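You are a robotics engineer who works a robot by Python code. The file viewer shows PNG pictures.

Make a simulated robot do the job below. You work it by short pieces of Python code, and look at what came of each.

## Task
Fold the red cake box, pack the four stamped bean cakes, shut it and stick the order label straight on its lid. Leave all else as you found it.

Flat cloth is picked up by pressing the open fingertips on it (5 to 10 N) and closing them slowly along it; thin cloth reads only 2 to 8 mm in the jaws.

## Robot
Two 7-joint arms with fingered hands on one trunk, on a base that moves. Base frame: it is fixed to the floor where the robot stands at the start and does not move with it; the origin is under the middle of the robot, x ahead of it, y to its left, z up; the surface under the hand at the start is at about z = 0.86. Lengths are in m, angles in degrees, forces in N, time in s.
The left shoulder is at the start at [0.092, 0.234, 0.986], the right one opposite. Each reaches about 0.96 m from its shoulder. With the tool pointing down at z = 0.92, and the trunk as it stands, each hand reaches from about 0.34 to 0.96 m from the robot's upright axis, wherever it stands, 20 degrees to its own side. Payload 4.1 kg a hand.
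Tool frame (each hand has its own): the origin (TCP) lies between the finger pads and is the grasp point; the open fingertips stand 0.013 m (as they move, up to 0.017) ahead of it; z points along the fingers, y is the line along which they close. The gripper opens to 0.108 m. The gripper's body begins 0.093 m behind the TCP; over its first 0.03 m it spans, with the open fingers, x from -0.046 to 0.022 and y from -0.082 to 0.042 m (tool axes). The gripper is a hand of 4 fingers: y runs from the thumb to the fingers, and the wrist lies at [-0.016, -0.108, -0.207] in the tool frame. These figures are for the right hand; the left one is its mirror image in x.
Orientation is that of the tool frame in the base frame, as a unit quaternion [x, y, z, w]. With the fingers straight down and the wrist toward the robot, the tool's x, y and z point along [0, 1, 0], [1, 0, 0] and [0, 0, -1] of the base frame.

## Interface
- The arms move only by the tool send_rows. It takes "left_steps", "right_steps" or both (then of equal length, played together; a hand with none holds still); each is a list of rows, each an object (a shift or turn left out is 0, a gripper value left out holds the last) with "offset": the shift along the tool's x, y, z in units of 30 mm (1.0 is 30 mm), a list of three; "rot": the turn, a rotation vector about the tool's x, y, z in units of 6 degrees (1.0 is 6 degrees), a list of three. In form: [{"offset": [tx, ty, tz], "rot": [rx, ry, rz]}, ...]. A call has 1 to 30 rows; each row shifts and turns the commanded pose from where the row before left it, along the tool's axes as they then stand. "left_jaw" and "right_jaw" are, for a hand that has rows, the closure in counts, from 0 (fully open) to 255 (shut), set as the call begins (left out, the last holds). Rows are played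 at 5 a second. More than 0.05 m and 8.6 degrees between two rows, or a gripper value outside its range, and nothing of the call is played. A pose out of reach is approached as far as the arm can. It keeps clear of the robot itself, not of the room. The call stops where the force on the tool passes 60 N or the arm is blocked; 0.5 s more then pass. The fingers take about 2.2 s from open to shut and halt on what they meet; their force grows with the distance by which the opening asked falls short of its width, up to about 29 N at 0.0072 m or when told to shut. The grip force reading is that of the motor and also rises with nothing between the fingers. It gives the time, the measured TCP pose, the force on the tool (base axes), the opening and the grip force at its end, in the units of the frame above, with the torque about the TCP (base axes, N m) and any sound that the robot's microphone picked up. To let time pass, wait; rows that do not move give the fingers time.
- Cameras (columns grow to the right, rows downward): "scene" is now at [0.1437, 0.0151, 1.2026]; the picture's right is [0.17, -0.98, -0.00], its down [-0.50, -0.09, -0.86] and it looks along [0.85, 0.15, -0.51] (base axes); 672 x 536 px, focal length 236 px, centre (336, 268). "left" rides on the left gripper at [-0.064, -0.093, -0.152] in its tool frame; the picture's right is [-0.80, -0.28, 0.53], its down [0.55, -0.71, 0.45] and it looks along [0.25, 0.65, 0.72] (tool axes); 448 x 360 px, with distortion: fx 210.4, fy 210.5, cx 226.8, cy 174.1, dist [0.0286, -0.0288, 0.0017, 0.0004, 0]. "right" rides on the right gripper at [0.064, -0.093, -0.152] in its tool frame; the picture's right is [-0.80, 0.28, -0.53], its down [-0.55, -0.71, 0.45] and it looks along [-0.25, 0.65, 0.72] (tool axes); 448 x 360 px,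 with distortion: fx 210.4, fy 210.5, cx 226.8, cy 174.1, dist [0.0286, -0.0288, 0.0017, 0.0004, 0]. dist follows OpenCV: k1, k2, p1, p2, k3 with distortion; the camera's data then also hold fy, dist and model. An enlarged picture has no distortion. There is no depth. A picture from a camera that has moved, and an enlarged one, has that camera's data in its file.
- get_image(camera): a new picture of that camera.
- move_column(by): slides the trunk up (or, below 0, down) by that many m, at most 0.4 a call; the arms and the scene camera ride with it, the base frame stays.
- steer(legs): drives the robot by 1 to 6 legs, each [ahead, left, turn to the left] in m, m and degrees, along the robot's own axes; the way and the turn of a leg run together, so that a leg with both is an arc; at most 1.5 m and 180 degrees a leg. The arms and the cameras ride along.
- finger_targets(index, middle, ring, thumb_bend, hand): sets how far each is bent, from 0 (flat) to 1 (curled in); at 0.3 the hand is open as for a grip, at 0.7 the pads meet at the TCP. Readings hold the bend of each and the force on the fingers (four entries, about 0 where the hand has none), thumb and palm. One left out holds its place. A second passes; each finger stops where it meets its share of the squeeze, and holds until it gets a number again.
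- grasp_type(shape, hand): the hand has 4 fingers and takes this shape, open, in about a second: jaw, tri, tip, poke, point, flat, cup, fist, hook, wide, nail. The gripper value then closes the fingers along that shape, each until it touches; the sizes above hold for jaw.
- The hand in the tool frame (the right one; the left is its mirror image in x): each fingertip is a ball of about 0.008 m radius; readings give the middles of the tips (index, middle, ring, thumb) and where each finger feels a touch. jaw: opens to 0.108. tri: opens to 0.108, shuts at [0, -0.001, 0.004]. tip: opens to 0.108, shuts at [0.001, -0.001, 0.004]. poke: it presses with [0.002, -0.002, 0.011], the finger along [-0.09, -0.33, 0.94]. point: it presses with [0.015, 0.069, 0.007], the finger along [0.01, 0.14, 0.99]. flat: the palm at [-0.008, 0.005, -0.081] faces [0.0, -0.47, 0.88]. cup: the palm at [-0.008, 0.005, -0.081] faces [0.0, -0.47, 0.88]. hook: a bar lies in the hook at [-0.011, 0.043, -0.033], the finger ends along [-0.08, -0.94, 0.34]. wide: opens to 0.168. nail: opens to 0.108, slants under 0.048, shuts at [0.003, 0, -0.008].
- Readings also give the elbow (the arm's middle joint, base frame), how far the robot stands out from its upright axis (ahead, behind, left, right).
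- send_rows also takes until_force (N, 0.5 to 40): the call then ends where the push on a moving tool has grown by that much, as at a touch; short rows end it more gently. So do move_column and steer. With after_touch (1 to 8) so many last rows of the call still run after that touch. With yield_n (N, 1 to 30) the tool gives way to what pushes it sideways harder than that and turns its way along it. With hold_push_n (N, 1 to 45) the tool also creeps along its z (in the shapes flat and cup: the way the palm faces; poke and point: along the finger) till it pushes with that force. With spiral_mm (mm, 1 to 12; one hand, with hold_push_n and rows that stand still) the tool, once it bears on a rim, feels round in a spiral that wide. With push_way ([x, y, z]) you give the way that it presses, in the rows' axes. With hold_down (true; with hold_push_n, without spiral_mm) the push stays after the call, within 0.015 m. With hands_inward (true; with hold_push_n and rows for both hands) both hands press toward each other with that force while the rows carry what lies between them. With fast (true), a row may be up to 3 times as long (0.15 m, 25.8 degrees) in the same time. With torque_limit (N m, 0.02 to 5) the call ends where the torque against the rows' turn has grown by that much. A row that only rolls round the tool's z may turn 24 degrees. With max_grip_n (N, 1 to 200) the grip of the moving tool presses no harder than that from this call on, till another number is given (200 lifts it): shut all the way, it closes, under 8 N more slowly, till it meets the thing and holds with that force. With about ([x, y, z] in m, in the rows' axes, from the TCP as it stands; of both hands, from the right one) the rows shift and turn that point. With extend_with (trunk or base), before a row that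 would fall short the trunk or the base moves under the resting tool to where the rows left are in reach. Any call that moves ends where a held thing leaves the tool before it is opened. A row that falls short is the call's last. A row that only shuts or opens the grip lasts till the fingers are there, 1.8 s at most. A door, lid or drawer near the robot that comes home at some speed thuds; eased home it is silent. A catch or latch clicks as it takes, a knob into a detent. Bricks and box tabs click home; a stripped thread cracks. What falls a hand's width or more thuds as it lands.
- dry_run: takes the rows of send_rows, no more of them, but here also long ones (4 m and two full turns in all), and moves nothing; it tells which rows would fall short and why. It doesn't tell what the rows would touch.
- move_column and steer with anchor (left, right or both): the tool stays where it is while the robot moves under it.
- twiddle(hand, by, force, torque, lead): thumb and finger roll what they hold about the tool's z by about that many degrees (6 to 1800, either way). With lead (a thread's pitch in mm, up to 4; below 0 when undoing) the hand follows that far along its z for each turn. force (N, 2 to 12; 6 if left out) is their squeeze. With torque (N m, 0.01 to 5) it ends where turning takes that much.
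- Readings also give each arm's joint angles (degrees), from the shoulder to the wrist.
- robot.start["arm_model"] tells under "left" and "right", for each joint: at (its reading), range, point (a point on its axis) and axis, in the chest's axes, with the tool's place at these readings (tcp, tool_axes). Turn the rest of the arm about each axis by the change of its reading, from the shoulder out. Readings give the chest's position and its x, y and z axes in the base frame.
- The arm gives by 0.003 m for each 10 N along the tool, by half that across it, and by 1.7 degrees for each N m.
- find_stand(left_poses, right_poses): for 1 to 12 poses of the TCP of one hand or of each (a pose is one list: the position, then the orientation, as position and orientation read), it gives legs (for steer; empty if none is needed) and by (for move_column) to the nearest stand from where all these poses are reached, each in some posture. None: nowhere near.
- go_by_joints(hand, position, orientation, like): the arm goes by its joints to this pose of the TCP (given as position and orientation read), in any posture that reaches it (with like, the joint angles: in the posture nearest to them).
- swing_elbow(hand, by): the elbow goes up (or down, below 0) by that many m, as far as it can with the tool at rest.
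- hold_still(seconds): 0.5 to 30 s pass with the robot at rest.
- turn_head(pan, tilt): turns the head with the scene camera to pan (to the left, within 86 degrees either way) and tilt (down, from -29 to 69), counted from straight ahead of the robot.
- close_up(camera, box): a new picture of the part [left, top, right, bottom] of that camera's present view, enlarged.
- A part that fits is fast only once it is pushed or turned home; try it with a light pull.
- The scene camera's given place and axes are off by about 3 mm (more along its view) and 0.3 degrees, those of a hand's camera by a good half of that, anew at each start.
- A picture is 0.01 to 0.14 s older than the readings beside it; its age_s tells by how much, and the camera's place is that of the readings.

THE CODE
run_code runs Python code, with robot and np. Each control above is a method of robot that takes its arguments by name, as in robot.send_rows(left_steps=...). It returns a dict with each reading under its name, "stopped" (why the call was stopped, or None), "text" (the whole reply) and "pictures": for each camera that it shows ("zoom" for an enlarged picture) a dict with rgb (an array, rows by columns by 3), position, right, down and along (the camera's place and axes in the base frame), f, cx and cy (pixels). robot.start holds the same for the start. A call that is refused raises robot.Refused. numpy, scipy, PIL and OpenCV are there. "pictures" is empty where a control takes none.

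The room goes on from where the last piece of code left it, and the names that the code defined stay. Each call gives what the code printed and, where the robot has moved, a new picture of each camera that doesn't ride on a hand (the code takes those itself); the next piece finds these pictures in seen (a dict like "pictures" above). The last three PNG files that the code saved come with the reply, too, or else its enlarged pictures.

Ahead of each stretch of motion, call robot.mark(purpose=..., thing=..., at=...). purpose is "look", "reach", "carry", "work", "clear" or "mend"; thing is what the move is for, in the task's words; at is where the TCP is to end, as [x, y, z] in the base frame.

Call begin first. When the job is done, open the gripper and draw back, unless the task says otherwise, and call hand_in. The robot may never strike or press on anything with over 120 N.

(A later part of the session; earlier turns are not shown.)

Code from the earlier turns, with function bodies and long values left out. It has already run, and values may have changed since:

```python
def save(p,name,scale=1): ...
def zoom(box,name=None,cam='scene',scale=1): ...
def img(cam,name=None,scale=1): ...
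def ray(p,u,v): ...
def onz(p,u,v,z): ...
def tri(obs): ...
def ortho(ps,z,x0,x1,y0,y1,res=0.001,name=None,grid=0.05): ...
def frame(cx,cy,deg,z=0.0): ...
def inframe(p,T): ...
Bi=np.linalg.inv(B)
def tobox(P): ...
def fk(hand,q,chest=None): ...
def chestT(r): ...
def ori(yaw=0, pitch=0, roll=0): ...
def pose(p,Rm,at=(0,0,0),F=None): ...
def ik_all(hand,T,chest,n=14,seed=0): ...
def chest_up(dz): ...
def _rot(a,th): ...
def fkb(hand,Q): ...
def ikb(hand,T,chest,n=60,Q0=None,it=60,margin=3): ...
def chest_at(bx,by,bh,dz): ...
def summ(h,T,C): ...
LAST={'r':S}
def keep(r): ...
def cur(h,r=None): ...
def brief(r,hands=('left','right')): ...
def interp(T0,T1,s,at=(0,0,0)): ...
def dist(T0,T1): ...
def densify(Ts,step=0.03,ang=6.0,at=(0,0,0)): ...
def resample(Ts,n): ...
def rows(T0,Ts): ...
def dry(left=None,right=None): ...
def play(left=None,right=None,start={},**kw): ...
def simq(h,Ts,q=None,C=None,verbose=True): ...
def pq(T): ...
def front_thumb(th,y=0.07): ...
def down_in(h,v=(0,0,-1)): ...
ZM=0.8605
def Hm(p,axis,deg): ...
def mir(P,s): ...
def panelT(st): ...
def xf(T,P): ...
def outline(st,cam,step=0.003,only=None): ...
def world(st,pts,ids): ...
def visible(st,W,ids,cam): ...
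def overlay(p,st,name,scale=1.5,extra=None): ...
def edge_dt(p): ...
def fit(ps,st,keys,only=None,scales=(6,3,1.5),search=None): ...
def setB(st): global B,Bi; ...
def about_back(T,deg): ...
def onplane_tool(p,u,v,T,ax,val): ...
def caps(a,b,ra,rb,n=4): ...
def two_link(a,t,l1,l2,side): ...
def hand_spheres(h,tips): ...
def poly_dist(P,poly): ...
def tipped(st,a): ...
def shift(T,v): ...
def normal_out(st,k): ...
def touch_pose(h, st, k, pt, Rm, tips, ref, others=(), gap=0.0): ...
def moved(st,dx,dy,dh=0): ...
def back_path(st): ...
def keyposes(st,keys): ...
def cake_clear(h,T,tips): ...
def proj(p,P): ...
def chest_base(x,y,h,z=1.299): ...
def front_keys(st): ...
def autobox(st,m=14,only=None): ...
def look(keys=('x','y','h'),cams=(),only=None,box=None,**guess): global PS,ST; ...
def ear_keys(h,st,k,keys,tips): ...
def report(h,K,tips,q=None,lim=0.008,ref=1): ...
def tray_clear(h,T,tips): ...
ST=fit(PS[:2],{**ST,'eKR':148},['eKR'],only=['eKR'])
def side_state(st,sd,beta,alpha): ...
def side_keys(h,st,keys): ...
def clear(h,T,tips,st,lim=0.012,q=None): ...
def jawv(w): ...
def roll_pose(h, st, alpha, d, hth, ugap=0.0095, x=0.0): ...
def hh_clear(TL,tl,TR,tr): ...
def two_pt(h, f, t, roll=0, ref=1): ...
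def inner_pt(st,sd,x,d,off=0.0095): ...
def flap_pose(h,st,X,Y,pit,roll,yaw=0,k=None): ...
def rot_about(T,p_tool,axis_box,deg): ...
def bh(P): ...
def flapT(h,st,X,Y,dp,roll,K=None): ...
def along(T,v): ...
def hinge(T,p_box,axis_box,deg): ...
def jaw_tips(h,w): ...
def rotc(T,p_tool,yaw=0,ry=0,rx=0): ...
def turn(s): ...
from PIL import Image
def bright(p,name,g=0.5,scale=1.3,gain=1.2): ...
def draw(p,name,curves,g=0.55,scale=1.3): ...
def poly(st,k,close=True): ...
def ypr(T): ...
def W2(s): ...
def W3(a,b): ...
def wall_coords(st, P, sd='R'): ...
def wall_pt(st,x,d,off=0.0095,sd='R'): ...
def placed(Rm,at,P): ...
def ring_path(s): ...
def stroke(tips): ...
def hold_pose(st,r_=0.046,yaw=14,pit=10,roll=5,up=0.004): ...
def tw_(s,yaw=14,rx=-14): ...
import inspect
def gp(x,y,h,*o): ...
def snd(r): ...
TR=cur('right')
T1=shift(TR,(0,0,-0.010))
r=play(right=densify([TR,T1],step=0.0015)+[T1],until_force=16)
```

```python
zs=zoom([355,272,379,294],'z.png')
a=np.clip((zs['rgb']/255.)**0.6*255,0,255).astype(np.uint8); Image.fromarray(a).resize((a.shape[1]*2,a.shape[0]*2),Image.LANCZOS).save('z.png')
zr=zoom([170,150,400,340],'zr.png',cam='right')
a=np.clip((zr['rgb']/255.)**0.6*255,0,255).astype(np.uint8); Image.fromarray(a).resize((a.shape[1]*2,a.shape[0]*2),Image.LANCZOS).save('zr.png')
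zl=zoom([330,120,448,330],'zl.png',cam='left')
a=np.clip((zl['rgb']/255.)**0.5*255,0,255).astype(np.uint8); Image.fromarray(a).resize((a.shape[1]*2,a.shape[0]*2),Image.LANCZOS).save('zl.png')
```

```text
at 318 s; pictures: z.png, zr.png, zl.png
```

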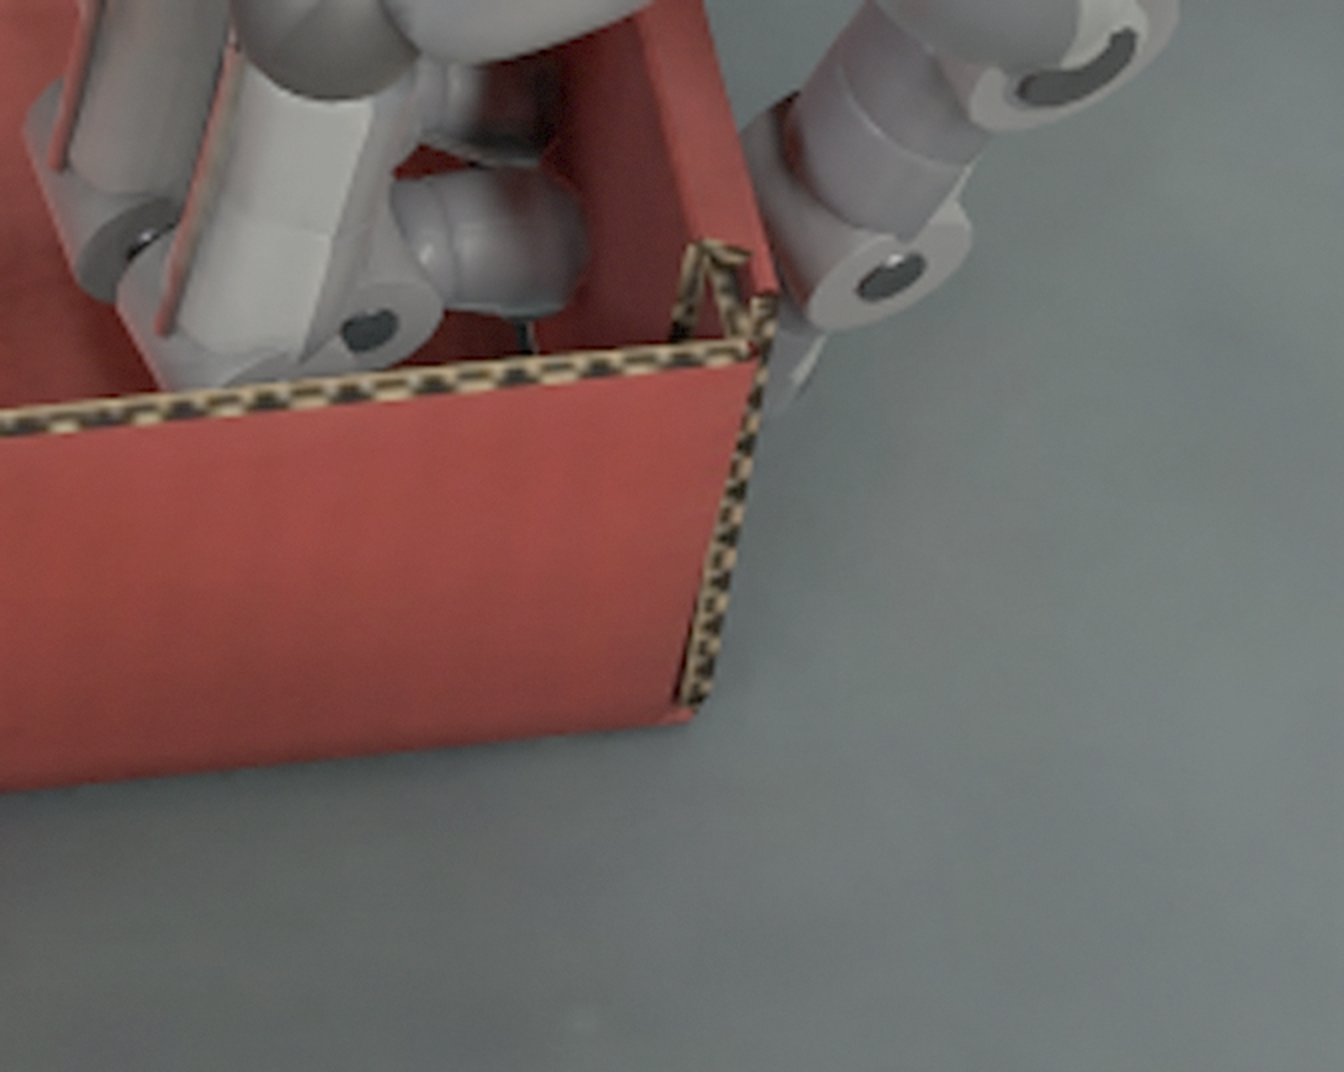

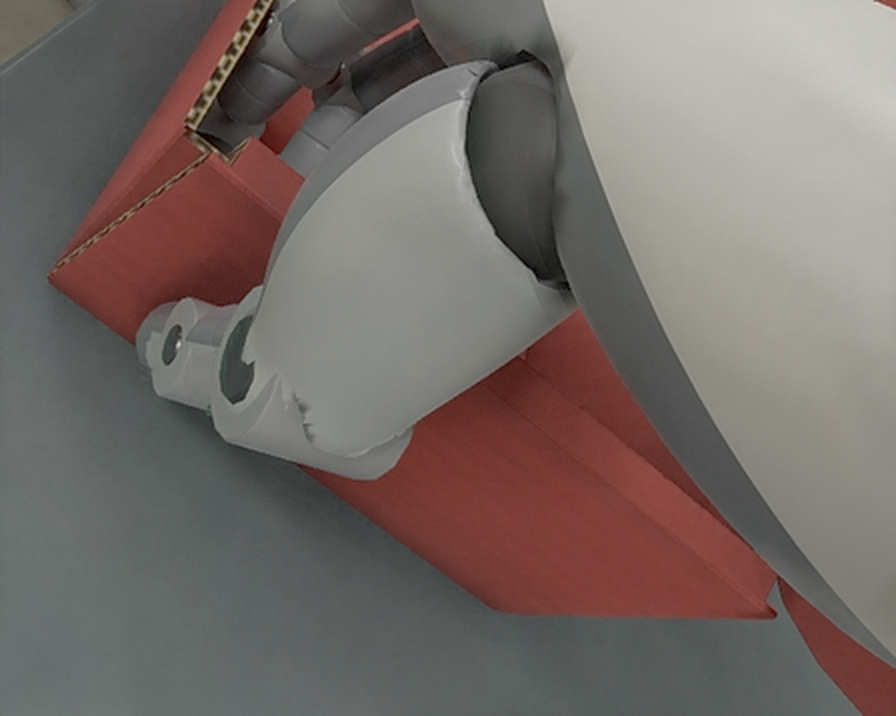

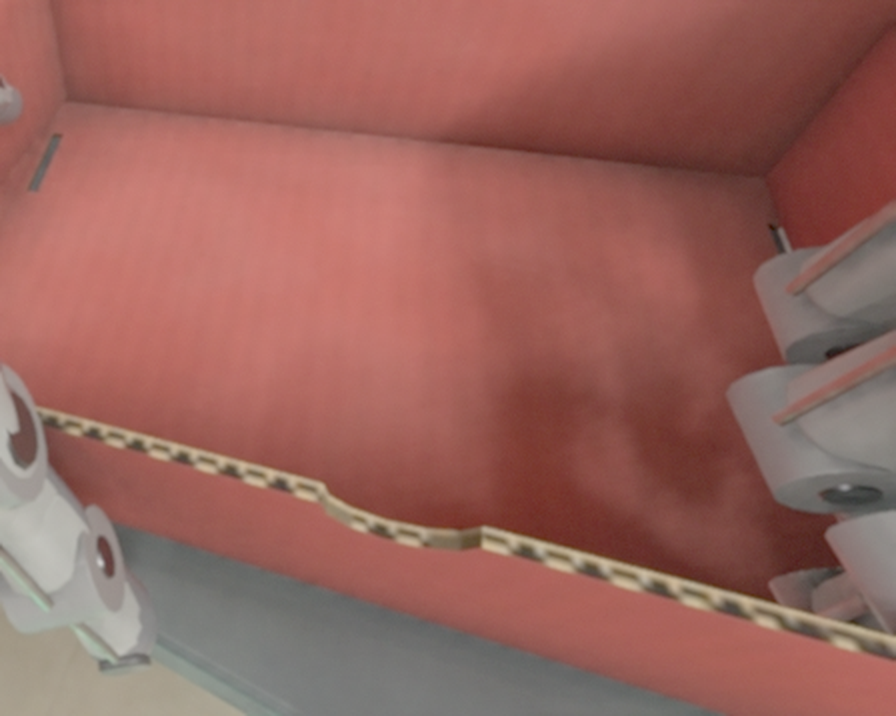

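```python
look(keys=('x','y','h','F','K','lid','oR'),cams=('left','right'),sR=62,iR=118)
r=LAST['r']; TR=cur('right'); trr=np.array(r['right_fingertips'])
print('touch', [bh(xf(TR,np.array(t))) for t in r['right_touch'] if not isinstance(t,str) and t is not None] if isinstance(r['right_touch'],list) else r['right_touch'])
print('tips',bh(xf(TR,trr)), ypr(TR))
```

```text
fit {'x': 0.4522, 'y': -0.0551, 'h': -2.2, 'F': 86.8, 'K': 87.5, 'lid': 4.7, 'oR': 89.2} inl 0.57
touch [array([-0.0437, -0.1095,  0.032 ]), array([-0.0248, -0.1093,  0.039 ]), array([-0.0489, -0.1181,  0.0277])]
tips [[-0.0655 -0.0801  0.0233]
 [-0.0411 -0.1029  0.038 ]
 [-0.0235 -0.1033  0.0397]
 [-0.0484 -0.1238  0.0271]] [96.6  0.3 -0.6]
at 318 s; pictures: a.png, b.png, c.png
```

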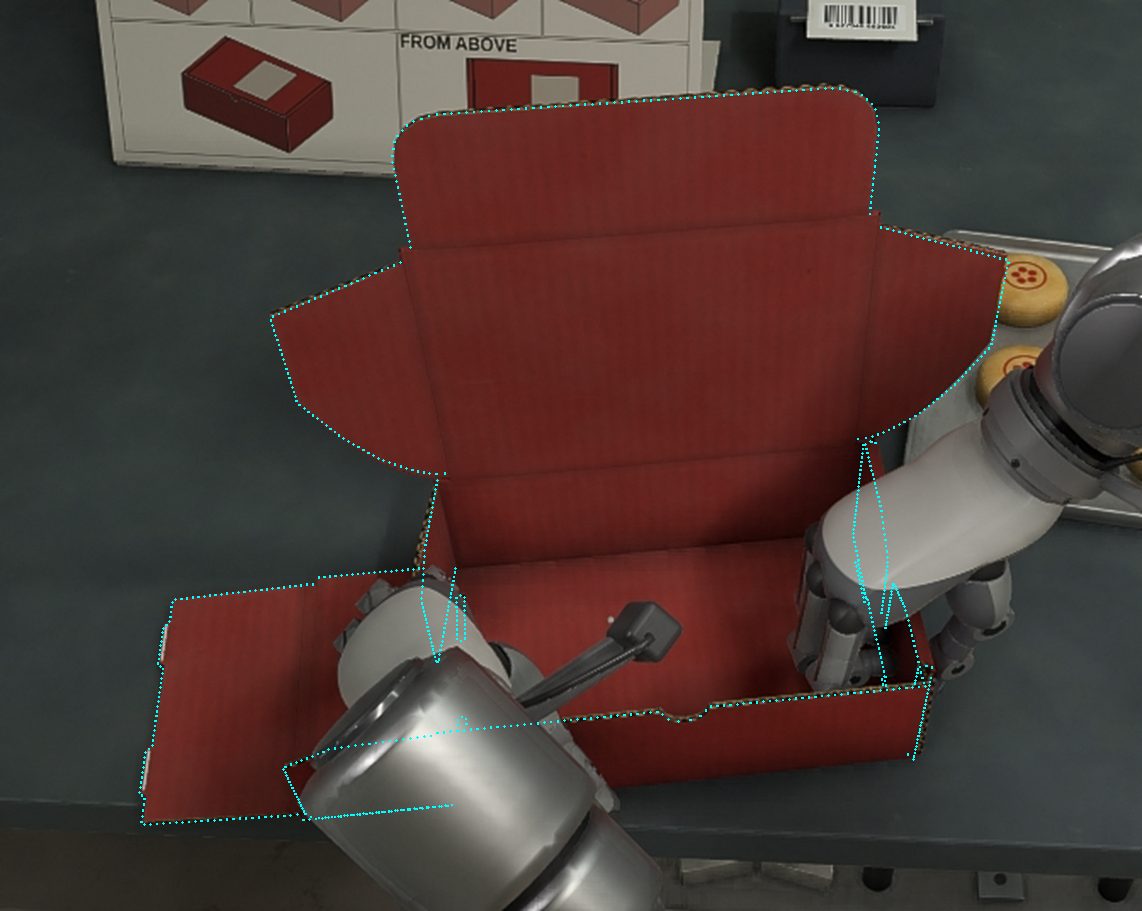

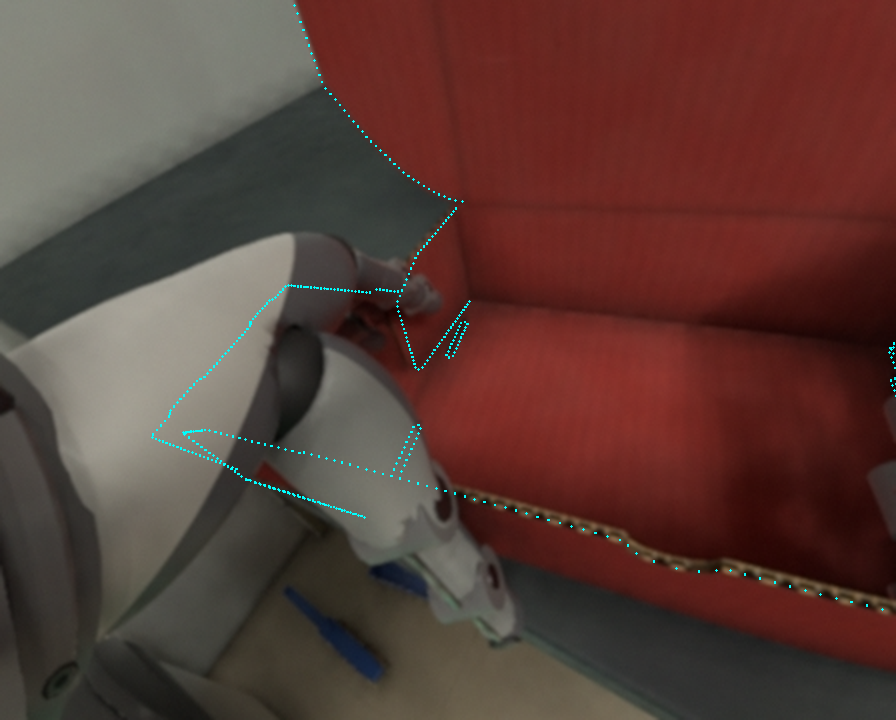

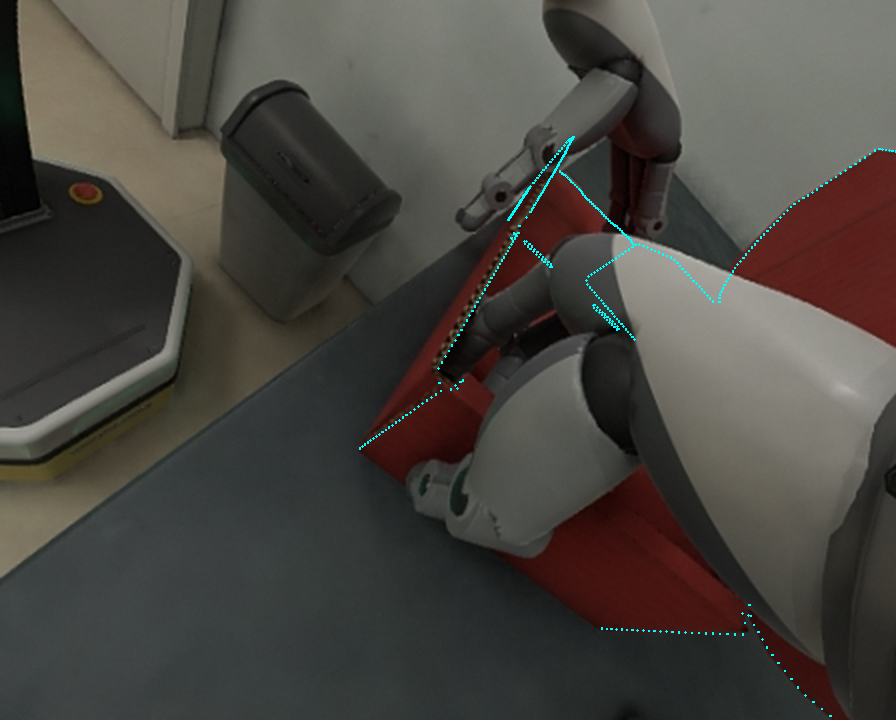

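```python
POKE_L=np.array([[-0.002,0.0006,0.0035],[0.010,-0.005,-0.035],[0.026,-0.005,-0.04],[0.0,-0.045,-0.02]])
POINT_L=np.array([[-0.015,0.068,-0.001],[0.010,-0.005,-0.035],[0.026,-0.005,-0.04],[0.0,-0.045,-0.02]])
C=chestT(LAST['r']); q0=LAST['r']['left_joint angles']
res=[]
for nm,tp in (('poke',POKE_L),('point',POINT_L)):
  for yaw in (-90,-75,-60,-45):
    for pit in (15,30,45,60):
      for ro in (-15,0,15):
        for x in (0.025,0.04):
            T=pose((x,-0.1125,ZM+0.078+0.008),ori(yaw,pit,ro),at=tp[0])
            hc=hh_clear(T,tp,TR,trr)
            cl=[c for c in clear('left',T,tp,ST,0.03) if not(c[2].startswith('index') and c[1] in('sR','iR','oR','eKR','eFR'))]
            m=min(hc[0]*1000, cl[0][0] if cl else 30)
            res.append((m,nm,yaw,pit,ro,x,hc,cl[:2]))
res.sort(key=lambda a:-a[0])
for a in res[:25]:
    tp=POKE_L if a[1]=='poke' else POINT_L
    T=pose((a[5],-0.1125,ZM+0.086),ori(*a[2:5]),at=tp[0])
    Q,el=ikb('left',T,C,Q0=[q0,[20,-10,-20,90,-60,-60,0]])
    print(a,Q.round().tolist()[:1])
```

```text
(23.0, 'point', -45, 15, -15, 0.04, (0.023, 'index', 'palm'), []) [[37.0, 35.0, -58.0, 109.0, 25.0, -45.0, 49.0]]
(12, 'point', -60, 15, -15, 0.025, (0.019, 'index', 'palm'), [(12, 'lid', 'palm')]) [[47.0, 43.0, -68.0, 106.0, 48.0, -31.0, 33.0]]
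(12.0, 'point', -60, 30, -15, 0.025, (0.012, 'index', 'palm'), []) [[38.0, 41.0, -69.0, 100.0, 12.0, -12.0, 58.0]]
(10, 'point', -75, 30, 0, 0.025, (0.012, 'index', 'palm'), [(10, 'lid', 'ring')]) [[51.0, 45.0, -82.0, 93.0, 11.0, 3.0, 50.0]]
(10, 'point', -60, 30, 0, 0.04, (0.014, 'index', 'palm'), [(10, 'lid', 'ring')]) [[39.0, 41.0, -69.0, 99.0, 0.0, -17.0, 56.0]]
(10.0, 'point', -45, 15, 0, 0.04, (0.01, 'index', 'palm'), []) [[38.0, 33.0, -60.0, 110.0, 13.0, -56.0, 47.0]]
(9.0, 'point', -45, 15, -15, 0.025, (0.009, 'index', 'palm'), []) [[35.0, 35.0, -58.0, 111.0, 23.0, -47.0, 50.0]]
(7, 'point', -60, 30, -15, 0.04, (0.026, 'index', 'palm'), [(7, 'lid', 'ring')]) [[40.0, 41.0, -70.0, 97.0, 14.0, -10.0, 58.0]]
(6, 'poke', -75, 30, 0, 0.025, (0.007, 'index', 'palm'), [(6, 'dR', 'ring'), (8, 'lid', 'palm')]) [[56.0, 40.0, -82.0, 94.0, 19.0, -4.0, 48.0]]
(6.0, 'poke', -75, 45, 0, 0.025, (0.006, 'index', 'palm'), [(11, 'dR', 'ring')]) [[38.0, 33.0, -61.0, 82.0, -19.0, 14.0, 67.0]]
(6, 'point', -75, 15, 0, 0.025, (0.014, 'index', 'palm'), [(6, 'lid', 'palm'), (8, 'lid', 'ring')]) [[61.0, 46.0, -84.0, 103.0, 53.0, -20.0, 19.0]]
(6.0, 'point', -60, 15, 0, 0.025, (0.006, 'index', 'palm'), []) [[45.0, 41.0, -67.0, 109.0, 29.0, -40.0, 36.0]]
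(6, 'point', -60, 15, 0, 0.04, (0.02, 'index', 'palm'), [(6, 'lid', 'ring')]) [[46.0, 41.0, -67.0, 107.0, 31.0, -39.0, 35.0]]
(5, 'point', -90, 15, 15, 0.025, (0.009, 'index', 'palm'), [(5, 'lid', 'wrist'), (6, 'lid', 'palm')]) [[74.0, 46.0, -103.0, 98.0, 41.0, -3.0, 20.0]]
(5.0, 'point', -60, 15, 15, 0.04, (0.005, 'index', 'palm'), []) [[45.0, 39.0, -69.0, 109.0, 14.0, -47.0, 36.0]]
(4.0, 'poke', -75, 45, 15, 0.04, (0.004, 'index', 'palm'), [(11, 'F', 'camera')]) [[35.0, 29.0, -54.0, 80.0, -37.0, 16.0, 66.0]]
(3.0, 'poke', -75, 30, 15, 0.04, (0.003, 'index', 'palm'), [(6, 'dR', 'ring')]) [[53.0, 39.0, -79.0, 93.0, 1.0, -9.0, 49.0]]
(3.0, 'point', -60, 30, 15, 0.04, (0.003, 'index', 'palm'), []) [[39.0, 40.0, -71.0, 100.0, -13.0, -23.0, 55.0]]
(2.0, 'poke', -60, 30, 0, 0.025, (0.002, 'thumb', 'ring'), [(7, 'dR', 'ring'), (7, 'lid', 'ring')]) [[45.0, 36.0, -70.0, 100.0, 5.0, -24.0, 54.0]]
(2, 'point', -75, 15, 15, 0.04, (0.015, 'index', 'palm'), [(2, 'lid', 'ring')]) [[56.0, 45.0, -81.0, 104.0, 29.0, -26.0, 26.0]]
(2.0, 'point', -75, 30, 15, 0.025, (0.002, 'index', 'palm'), []) [[46.0, 44.0, -77.0, 94.0, -7.0, -3.0, 51.0]]
(1, 'poke', -90, 30, 15, 0.04, (0.008, 'index', 'palm'), [(1, 'lid', 'wrist'), (3, 'dL', 'wrist')]) [[62.0, 40.0, -89.0, 84.0, 5.0, 13.0, 47.0]]
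(1, 'poke', -75, 15, 0, 0.025, (0.007, 'index', 'palm'), [(1, 'lid', 'palm'), (2, 'dR', 'ring')]) [[63.0, 38.0, -80.0, 99.0, 54.0, -26.0, 20.0]]
(1.0, 'point', -75, 15, 15, 0.025, (0.001, 'index', 'palm'), []) [[55.0, 45.0, -80.0, 106.0, 27.0, -28.0, 27.0]]
(1, 'point', -75, 30, 15, 0.04, (0.016, 'index', 'palm'), [(1, 'lid', 'ring')]) [[47.0, 43.0, -77.0, 91.0, -6.0, -1.0, 51.0]]
at 318 s; pictures: none, as the robot has not moved
```

```python
res=[]
fd=np.array([-0.01,0.14,0.99])
for yaw in (-60,-50,-40,-30,-20):
    for pit in (0,6,12,18):
      for ro in (-20,-14,-8,-2):
        for x in (0.03,0.04,0.05):
            tp=POINT_L
            T=pose((x,-0.1125,ZM+0.086),ori(yaw,pit,ro),at=tp[0])
            hc=hh_clear(T,tp,TR,trr)
            cl=[c for c in clear('left',T,tp,ST,0.03) if not(c[2].startswith('index') and c[1] in('sR','iR','oR','eKR','eFR'))]
            m=min(hc[0]*1000, cl[0][0] if cl else 30)
            d=Bi[:3,:3]@T[:3,:3]@fd; ang=np.degrees(np.arccos(-d[2]))
            if m>=10: res.append((round(ang),m,yaw,pit,ro,x,d.round(2).tolist(),hc,cl[:2]))
res.sort(key=lambda a:a[0])
for a in res[:14]:
    T=pose((a[5],-0.1125,ZM+0.086),ori(*a[2:5]),at=POINT_L[0])
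    Q,el=ikb('left',T,C,Q0=[[37,35,-58,109,25,-45,49]])
    print(a,Q.round().tolist()[:1])
```

```text
(8, 14.0, -50, 0, -2, 0.03, [0.06, -0.14, -0.99], (0.014, 'index', 'palm'), []) [[52.0, 37.0, -67.0, 110.0, 39.0, -62.0, 44.0]]
(8, 15.0, -40, 0, -2, 0.04, [0.08, -0.12, -0.99], (0.015, 'middle tip', 'ring'), []) [[49.0, 33.0, -63.0, 110.0, 31.0, -70.0, 52.0]]
(12, 12, -50, 0, -8, 0.03, [-0.02, -0.2, -0.98], (0.02, 'index', 'palm'), [(12, 'lid', 'ring')]) [[52.0, 39.0, -66.0, 109.0, 45.0, -57.0, 43.0]]
(12, 12.0, -40, 0, -8, 0.03, [0.01, -0.2, -0.98], (0.012, 'middle', 'ring'), []) [[47.0, 34.0, -62.0, 111.0, 35.0, -66.0, 53.0]]
(12, 18.0, -40, 0, -8, 0.04, [0.01, -0.2, -0.98], (0.018, 'middle tip', 'ring'), []) [[48.0, 34.0, -62.0, 109.0, 36.0, -65.0, 52.0]]
(14, 13, -60, 6, -2, 0.03, [0.08, -0.23, -0.97], (0.015, 'index', 'palm'), [(13, 'lid', 'palm')]) [[53.0, 41.0, -69.0, 108.0, 42.0, -47.0, 34.0]]
(14, 11.0, -50, 6, -2, 0.03, [0.12, -0.21, -0.97], (0.011, 'index', 'palm'), []) [[47.0, 37.0, -65.0, 111.0, 31.0, -58.0, 45.0]]
(14, 12, -50, 6, -2, 0.04, [0.12, -0.21, -0.97], (0.02, 'index', 'palm'), [(12, 'lid', 'ring')]) [[48.0, 37.0, -65.0, 109.0, 32.0, -56.0, 44.0]]
(14, 15.0, -40, 6, -2, 0.04, [0.16, -0.19, -0.97], (0.015, 'middle tip', 'ring'), []) [[44.0, 32.0, -62.0, 111.0, 23.0, -67.0, 52.0]]
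(14, 11, -40, 6, -2, 0.05, [0.16, -0.19, -0.97], (0.022, 'thumb tip', 'ring'), [(11, 'lid', 'ring')]) [[45.0, 32.0, -62.0, 109.0, 24.0, -65.0, 52.0]]
(16, 16.0, -50, 6, -8, 0.03, [0.05, -0.28, -0.96], (0.016, 'index', 'palm'), []) [[47.0, 38.0, -64.0, 110.0, 37.0, -53.0, 44.0]]
(16, 11.0, -40, 6, -8, 0.03, [0.09, -0.27, -0.96], (0.011, 'middle', 'ring'), []) [[42.0, 33.0, -61.0, 112.0, 26.0, -63.0, 54.0]]
(16, 17.0, -40, 6, -8, 0.04, [0.09, -0.27, -0.96], (0.017, 'middle tip', 'ring'), []) [[43.0, 34.0, -61.0, 110.0, 27.0, -62.0, 53.0]]
(17, 15.0, -40, 0, -14, 0.03, [-0.05, -0.28, -0.96], (0.015, 'middle', 'ring'), []) [[47.0, 36.0, -61.0, 110.0, 39.0, -61.0, 53.0]]
at 318 s; pictures: none, as the robot has not moved
```

```python
TL=cur('left'); print(ypr(TL), bh(TL[:3,3]))
JOL=np.array([[-0.009,0.061,0.004],[0.01,0.062,0.004],[0.028,0.062,0],[0.007,-0.061,0.002]])
y0,p0,r0=ypr(TL); c0=bh(TL[:3,3])
w1=pose((c0[0]+0.004,c0[1]+0.006,ZM+c0[2]+0.018),ori(y0-6,p0,r0+8))
w2=pose((c0[0]+0.002,c0[1]+0.012,ZM+0.095),ori(y0-18,p0,-10))
w3=pose((-0.04,0.06,ZM+0.125),ori(0,4,-6))
Tpress=pose((0.038,-0.1125,ZM+0.086),ori(-45,4,-6),at=POINT_L[0])
w4=pose((0.030,-0.03,ZM+0.125),ori(-30,4,-6),at=POINT_L[0])
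w5=pose((0.038,-0.095,ZM+0.105),ori(-45,4,-6),at=POINT_L[0])
w6=shift(Tpress,(0,0,0.012))
q=q0
for T,tp in ((w1,JOL),(w2,JOL),(w3,JOL),(w3,POINT_L),(w4,POINT_L),(interp(w4,w5,0.5),POINT_L),(w5,POINT_L),(w6,POINT_L),(Tpress,POINT_L)):
    Q,el=ikb('left',T,C,Q0=[q]); q=Q[0] if len(Q) else q
    print(Q.round().tolist(), np.round(el,2).tolist(), [c for c in clear('left',T,tp,ST,0.015,q=q)], hh_clear(T,tp,TR,trr))
dry(left=densify([TL,w1,w2,w3,w4,w5,w6,Tpress],step=0.05,ang=12))
```

```text
[ 34.2   3.2 -25.4] [-0.0408  0.0773  0.0323]
[[13.0, 14.0, -40.0, 118.0, -19.0, -97.0, 84.0]] [[0.1, 0.28, 0.94]] [(-9, 'eKL', 'middle'), (-6, 'eKL', 'middle tip'), (2, 'eKL', 'ring tip'), (4, 'F', 'thumb'), (4, 'F', 'thumb tip'), (5, 'eKL', 'ring'), (9, 'eKL', 'index')] (0.11, 'thumb', 'index')
[[19.0, 17.0, -39.0, 124.0, -10.0, -104.0, 71.0]] [[0.14, 0.29, 0.96]] [(14, 'F', 'thumb tip')] (0.131, 'thumb tip', 'index')
[[24.0, 20.0, -40.0, 126.0, -1.0, -104.0, 61.0]] [[0.17, 0.29, 0.98]] [] (0.109, 'index tip', 'ring')
[[24.0, 20.0, -40.0, 126.0, -1.0, -104.0, 61.0]] [[0.17, 0.29, 0.98]] [] (0.108, 'index tip', 'ring')
[[29.0, 26.0, -39.0, 123.0, 21.0, -86.0, 42.0]] [[0.21, 0.32, 1.01]] [] (0.048, 'index tip', 'ring')
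[[32.0, 26.0, -41.0, 118.0, 26.0, -80.0, 36.0]] [[0.22, 0.31, 1.01]] [] (0.034, 'index', 'palm')
[[35.0, 25.0, -42.0, 112.0, 32.0, -75.0, 30.0]] [[0.24, 0.3, 1.03]] [] (0.029, 'index', 'palm')
[[35.0, 23.0, -43.0, 110.0, 30.0, -74.0, 30.0]] [[0.24, 0.28, 1.02]] [(11, 'iR', 'index tip'), (11, 'sR', 'index tip')] (0.022, 'middle tip', 'ring')
[[35.0, 23.0, -44.0, 109.0, 29.0, -73.0, 30.0]] [[0.23, 0.28, 1.02]] [(-1, 'iR', 'index tip'), (-1, 'sR', 'index tip'), (4, 'oR', 'index tip'), (6, 'eKR', 'index tip'), (8, 'iR', 'index'), (8, 'sR', 'index'), (13, 'oR', 'index')] (0.021, 'index', 'palm')
every row is in reach
left fingertips at the last pose, as now bent (base frame): [[0.498, -0.171, 0.951], [0.518, -0.161, 0.944], [0.527, -0.143, 0.947], [0.41, -0.053, 0.936]]
at 318 s; pictures: scene
```

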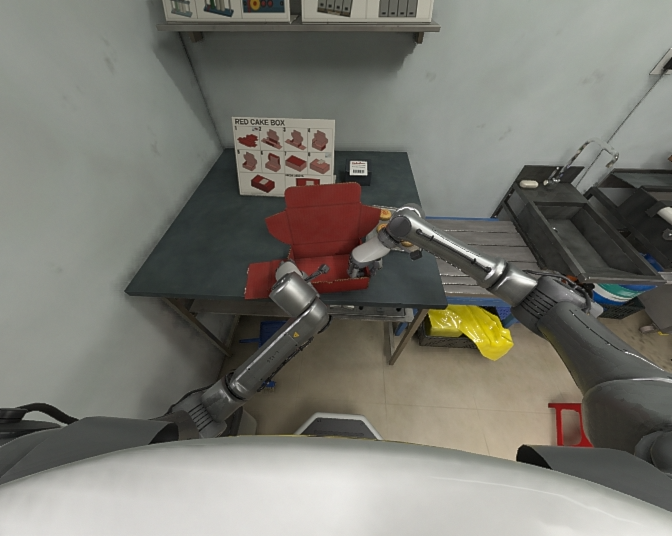

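```python
robot.mark(purpose='reach',thing='red cake box: top of the right side wall',at=w6[:3,3].tolist())
r=play(left=densify([TL,w1],step=0.007,ang=4)+densify([w1,w2,w3],step=0.025,ang=7),left_jaw=0); brief(r)
r=keep(robot.grasp_type(shape='point',hand='left')); brief(r); print(r['left_fingertips'], snd(r))
POINT_L=np.array(r['left_fingertips'])
look(keys=('x','y','h','F','K','lid','oR','eKL'),cams=('left',),eKL=76)
```

```text
t 320.0 stopped: None
left tcp(box) [-0.0396  0.061   0.9857] F(box) [ 1.1  0.3 -0.4] w 0.1056 ff [0.0, 0.0, 0.2, 0.1, 0.0, 0.0] q [  24.   19.  -40.  127.   -1. -105.   61.] elb [-0.3   0.33  0.98]
   tips(box) [[0.0342, 0.0537, 0.9928], [0.0351, 0.0691, 0.9858], [0.0341, 0.0911, 0.9907], [-0.1066, 0.0683, 0.9818]]
right tcp(box) [-0.0525 -0.1037  0.8887] F(box) [0. 0. 3.] w 0.03 ff [4.7, 9.7, 7.0, 0.0, 16.5, 0.0] q [ 45.  34. -49.  98.  84. -73. -50.] elb [-0.32 -0.41  1.09]
   tips(box) [[-0.0646, -0.0819, 0.8828], [-0.042, -0.1041, 0.8989], [-0.0248, -0.1076, 0.8996], [-0.0491, -0.1245, 0.8863]]
   > right_touch: [[0.0202, 0.0378, -0.0364], [-0.0055, -0.0083, -0.0044], [-0.0233, -0.0104, -0.0051], [-0.0022, -0.0164, 0.001]]
   > left joints allow a turn about the tool's z of: [280.0, -30.0]
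t 321.6 stopped: None
left tcp(box) [-0.0421  0.0614  0.9844] F(box) [-7.1  3.9 -0.6] w 0.0 ff [0.0, 0.0, 63.3, 0.0, 42.0, 0.1] q [  24.   20.  -39.  128.    0. -104.   60.] elb [-0.29  0.33  0.97]
   tips(box) [[0.0233, 0.0456, 0.9876], [-0.0515, 0.0797, 1.0391], [-0.031, 0.0923, 1.0], [-0.0534, 0.0606, 0.982]]
right tcp(box) [-0.0503 -0.1055  0.8886] F(box) [ 7.  -4.1  1.9] w 0.0294 ff [5.6, 12.6, 5.2, 0.0, 18.7, 0.1] q [ 44.  34. -49.  98.  85. -73. -50.] elb [-0.31 -0.41  1.09]
   tips(box) [[-0.0624, -0.0841, 0.883], [-0.0398, -0.1062, 0.8987], [-0.023, -0.1133, 0.9017], [-0.0471, -0.1263, 0.8858]]
   > left_touch: [-, -, [0.0313, 0.005, -0.0135], [-0.0017, -0.0061, 0.0027]]
   > right_touch: [[0.0197, 0.0384, -0.0364], [-0.0059, -0.0076, -0.0042], [-0.0218, -0.0138, -0.007], [-0.0034, -0.026, -0.0314]]
[[-0.0146, 0.0657, 0.0019], [0.0117, -0.0069, -0.0568], [0.0291, 0.0114, -0.0185], [-0.0008, -0.0114, 0.0019]] []
fit {'x': 0.4718, 'y': -0.0508, 'h': -12.8, 'F': 106.2, 'K': 87.3, 'lid': 5.8, 'oR': 60.6, 'eKL': 100.0} inl 0.17
at 322 s; pictures: scene, a.png, b.png
```

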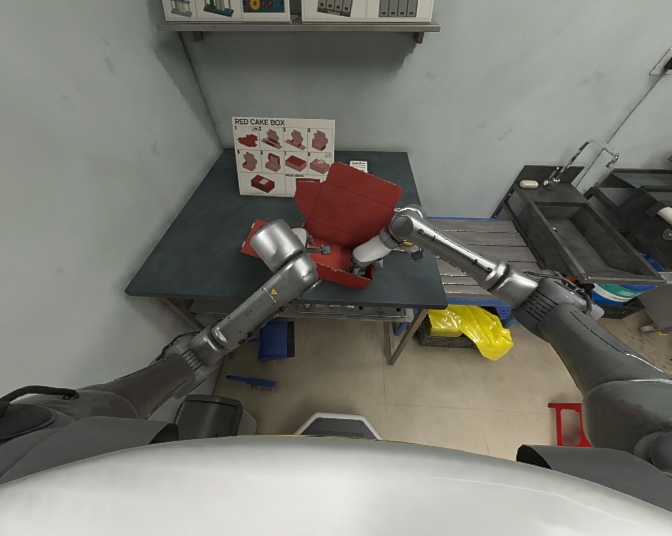

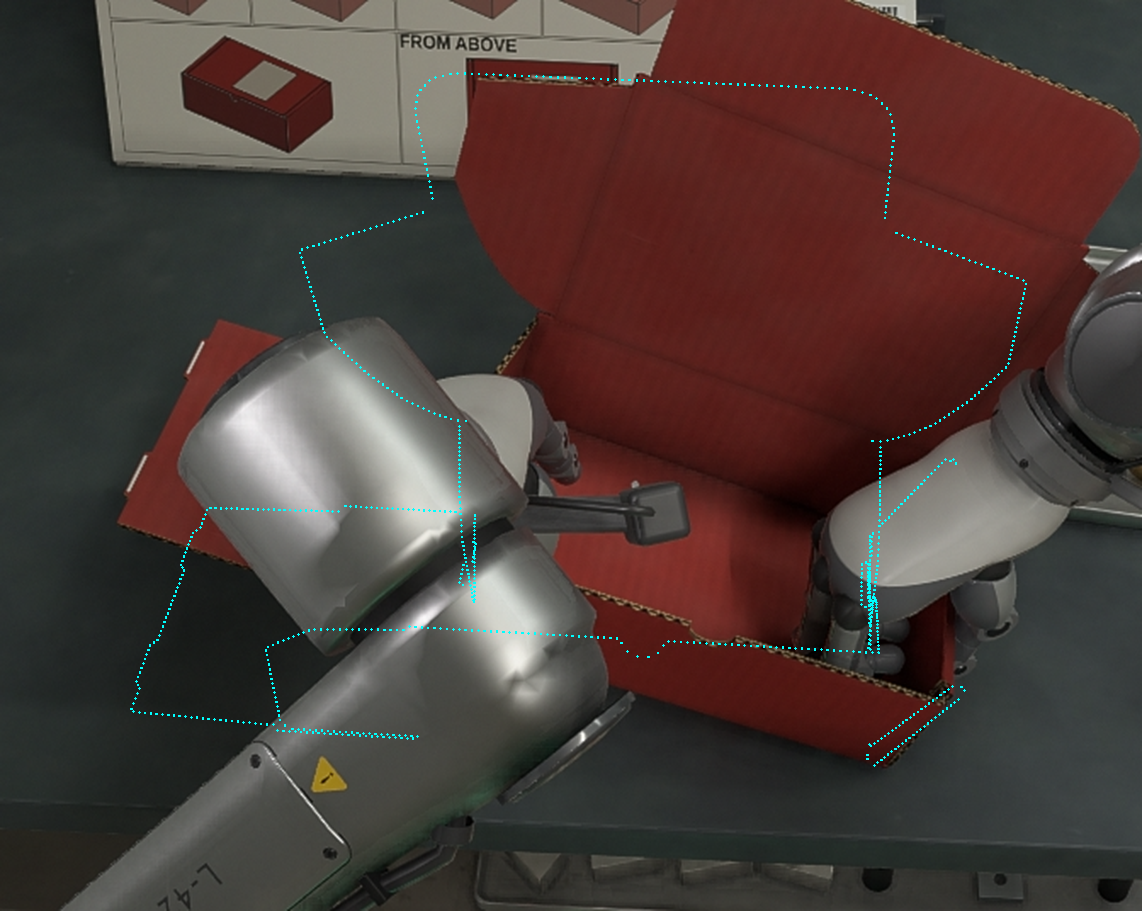

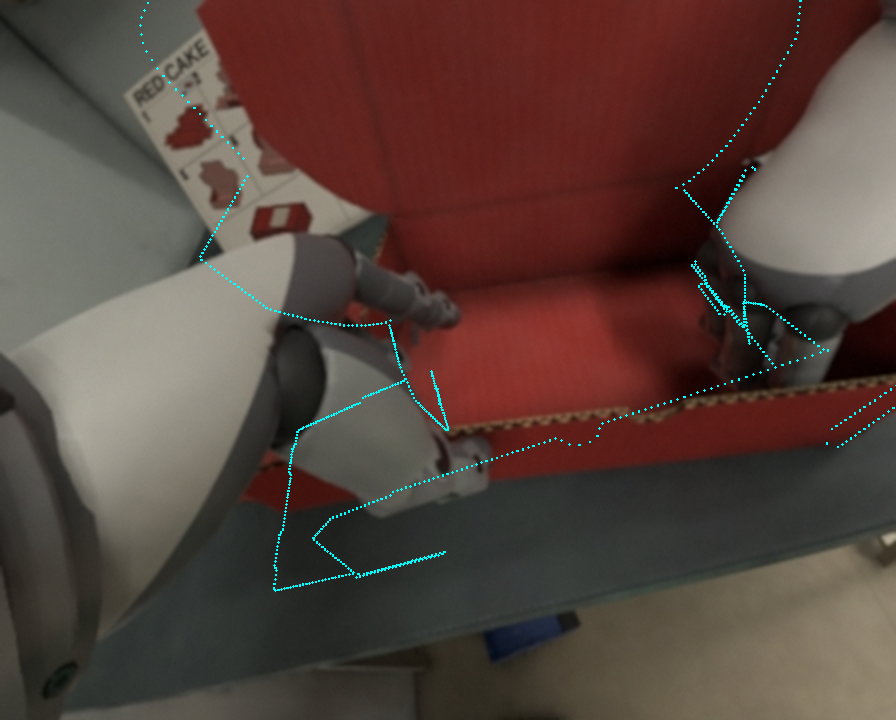

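```python
ST.update(x=0.465,y=-0.06,h=-7,z=0.90,rx=20,ry=0,F=88,K=88,lid=4.5,oR=89,eKL=76)
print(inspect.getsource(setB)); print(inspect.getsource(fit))
look(keys=('x','y','h','z','rx','ry'),cams=('left','right'),box=[230,150,430,310])
look(keys=('x','y','h','z','rx','ry','F','K','lid','oR','oL'),cams=('left','right'),box=[230,150,430,310])
```

```text
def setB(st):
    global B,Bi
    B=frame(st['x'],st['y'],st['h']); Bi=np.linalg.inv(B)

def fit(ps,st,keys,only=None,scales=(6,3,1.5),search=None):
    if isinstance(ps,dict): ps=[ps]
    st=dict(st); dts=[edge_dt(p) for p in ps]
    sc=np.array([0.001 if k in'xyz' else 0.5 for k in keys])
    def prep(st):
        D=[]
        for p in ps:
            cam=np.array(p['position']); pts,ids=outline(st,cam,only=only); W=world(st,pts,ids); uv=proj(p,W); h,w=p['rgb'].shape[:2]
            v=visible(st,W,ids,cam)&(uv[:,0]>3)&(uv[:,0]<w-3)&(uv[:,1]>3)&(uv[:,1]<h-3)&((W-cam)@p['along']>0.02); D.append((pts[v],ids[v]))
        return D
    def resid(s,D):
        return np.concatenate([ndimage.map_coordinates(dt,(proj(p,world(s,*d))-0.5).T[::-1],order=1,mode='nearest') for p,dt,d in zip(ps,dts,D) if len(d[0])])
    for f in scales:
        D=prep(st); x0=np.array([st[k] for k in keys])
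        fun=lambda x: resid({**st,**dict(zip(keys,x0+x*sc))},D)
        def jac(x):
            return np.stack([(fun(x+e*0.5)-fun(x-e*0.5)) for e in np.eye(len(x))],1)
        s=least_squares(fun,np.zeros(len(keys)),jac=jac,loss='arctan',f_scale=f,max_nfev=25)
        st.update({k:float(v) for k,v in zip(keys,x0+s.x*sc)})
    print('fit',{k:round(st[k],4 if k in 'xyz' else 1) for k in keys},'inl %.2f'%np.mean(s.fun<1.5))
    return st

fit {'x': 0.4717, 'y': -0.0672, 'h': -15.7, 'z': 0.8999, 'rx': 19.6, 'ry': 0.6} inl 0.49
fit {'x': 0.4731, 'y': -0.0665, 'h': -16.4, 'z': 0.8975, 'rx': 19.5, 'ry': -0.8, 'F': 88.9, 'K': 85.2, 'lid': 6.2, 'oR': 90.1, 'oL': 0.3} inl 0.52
at 322 s; pictures: a.png, b.png, c.png
```

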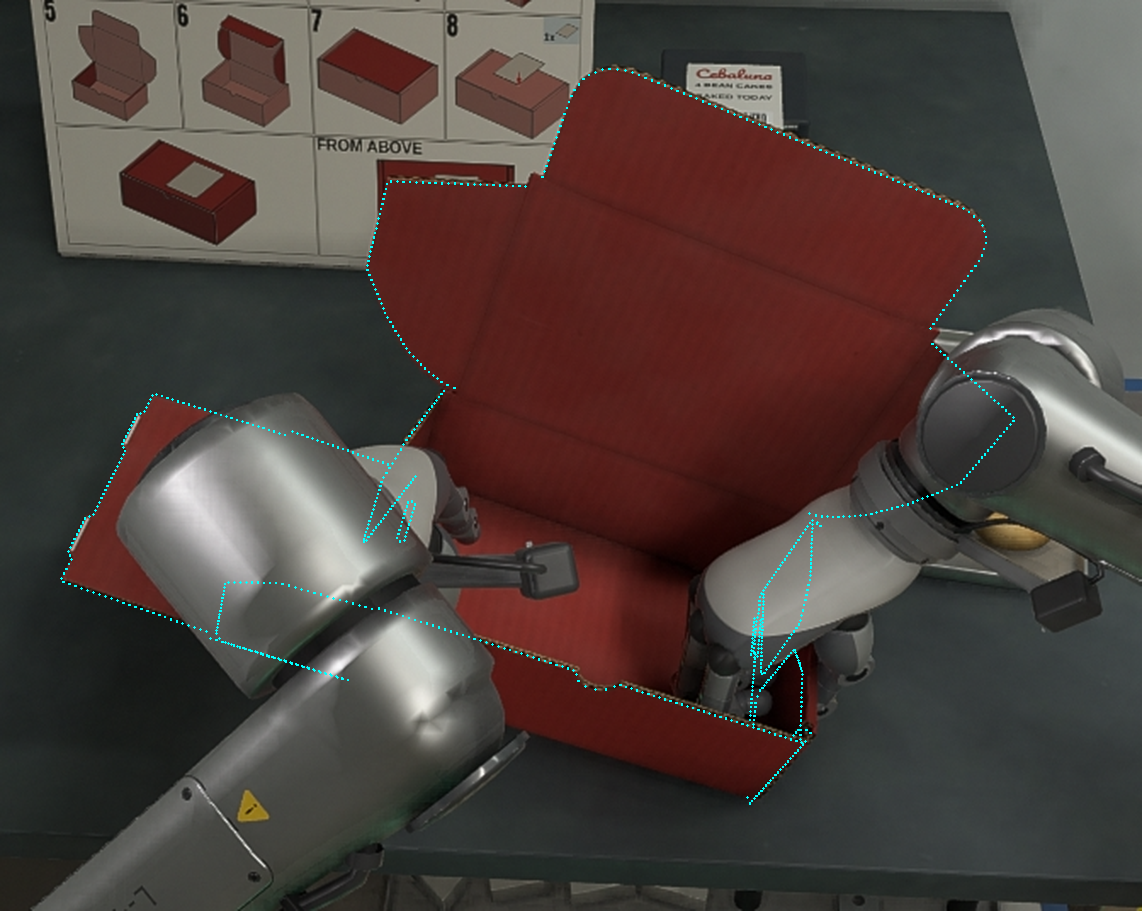

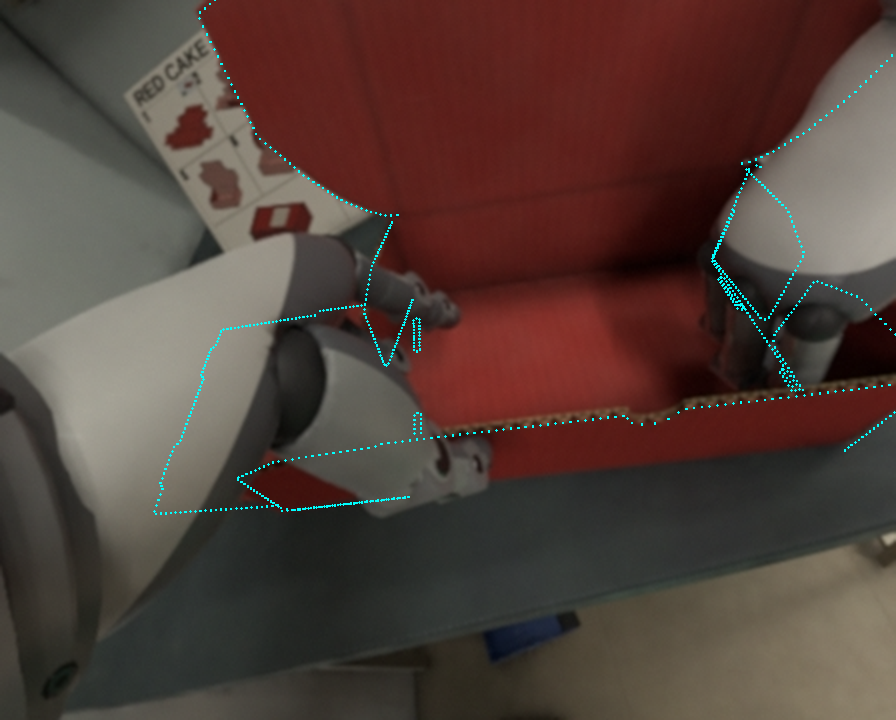

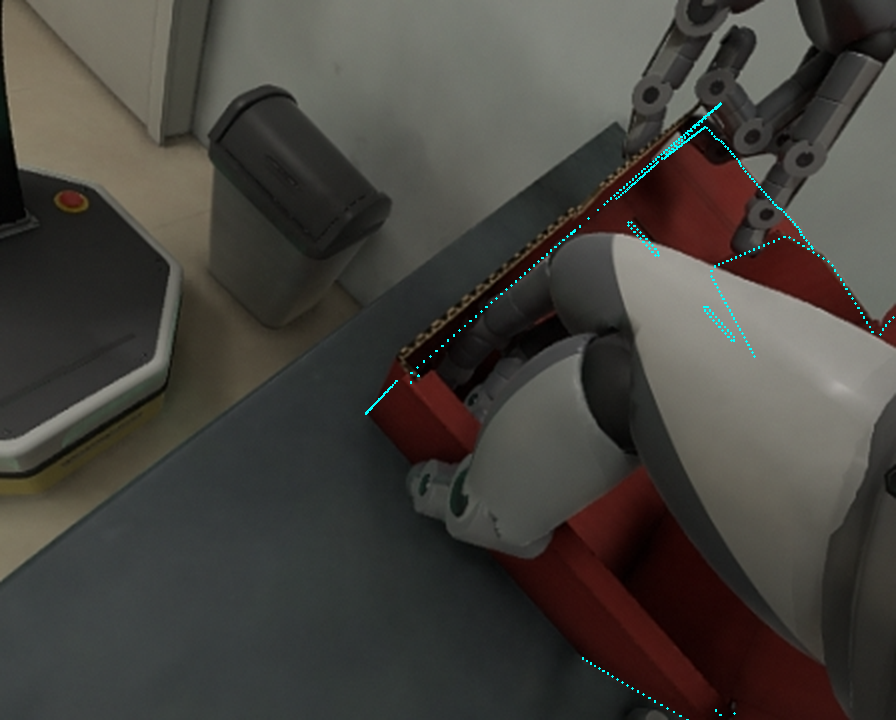

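```python
sA=dict(ST); sB={**ST,'x':0.4522,'y':-0.0551,'h':-2.2,'z':ZM,'rx':0,'ry':0}
TA=panelT(sA)['floor']; TBx=panelT(sB)['floor']
pe=np.array([-0.045,-0.1195,-0.0015])
print(xf(TA,pe),xf(TBx,pe))
TL=cur('left'); rel=np.linalg.inv(TA)@TL
tl=np.array(LAST['r']['left_fingertips'])
print('left tips in box',xf(rel,tl).round(4))
def boxpath(TA,TBx,pe,f):
    T=interp(TA,TBx,f); T[:3,3]+=(1-f)*xf(TA,pe)+f*xf(TBx,pe)-xf(T,pe); return T
PM=[boxpath(TA,TBx,pe,f)@rel for f in np.linspace(0,1,11)[1:]]
setB(sB); print(ypr(PM[-1]), bh(xf(PM[-1],tl)))
simq('left',PM); dry(left=PM)
```

```text
[ 0.3988 -0.1616  0.8556] [ 0.4026 -0.1728  0.859 ]
left tips in box [[-0.0106  0.0819  0.0667]
 [-0.0908  0.1134  0.1114]
 [-0.0745  0.1165  0.0686]
 [-0.0887  0.0764  0.0639]]
[ 14.3  -2.5 -25.3] [[-0.0106  0.0819  0.0667]
 [-0.0908  0.1134  0.1114]
 [-0.0745  0.1165  0.0686]
 [-0.0887  0.0764  0.0639]]
    [  22.   19.  -39.  127.    0. -103.   61.] [-0.3   0.34  0.97]
    [  20.   19.  -38.  128.   -0. -101.   62.] [-0.31  0.34  0.96]
    [  18.   19.  -37.  128.   -1. -100.   63.] [-0.33  0.34  0.96]
    [ 17.  19. -37. 129.  -1. -98.  65.] [-0.34  0.35  0.96]
    [ 15.  19. -36. 129.  -2. -97.  66.] [-0.35  0.35  0.95]
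    [ 13.  19. -36. 129.  -2. -95.  67.] [-0.36  0.35  0.95]
    [ 11.  18. -35. 129.  -3. -94.  68.] [-0.37  0.35  0.94]
    [  9.  18. -35. 129.  -3. -92.  70.] [-0.39  0.35  0.94]
    [  8.  17. -34. 129.  -4. -90.  71.] [-0.4   0.35  0.94]
    [  6.  17. -34. 129.  -4. -88.  72.] [-0.41  0.35  0.93]
    [  6.  17. -34. 129.  -4. -88.  72.] [-0.41  0.35  0.93]
every row is in reach
left fingertips at the last pose, as now bent (base frame): [[0.448, 0.029, 0.929], [0.366, 0.06, 0.975], [0.383, 0.063, 0.931], [0.37, 0.023, 0.926]]
at 322 s; pictures: scene
```

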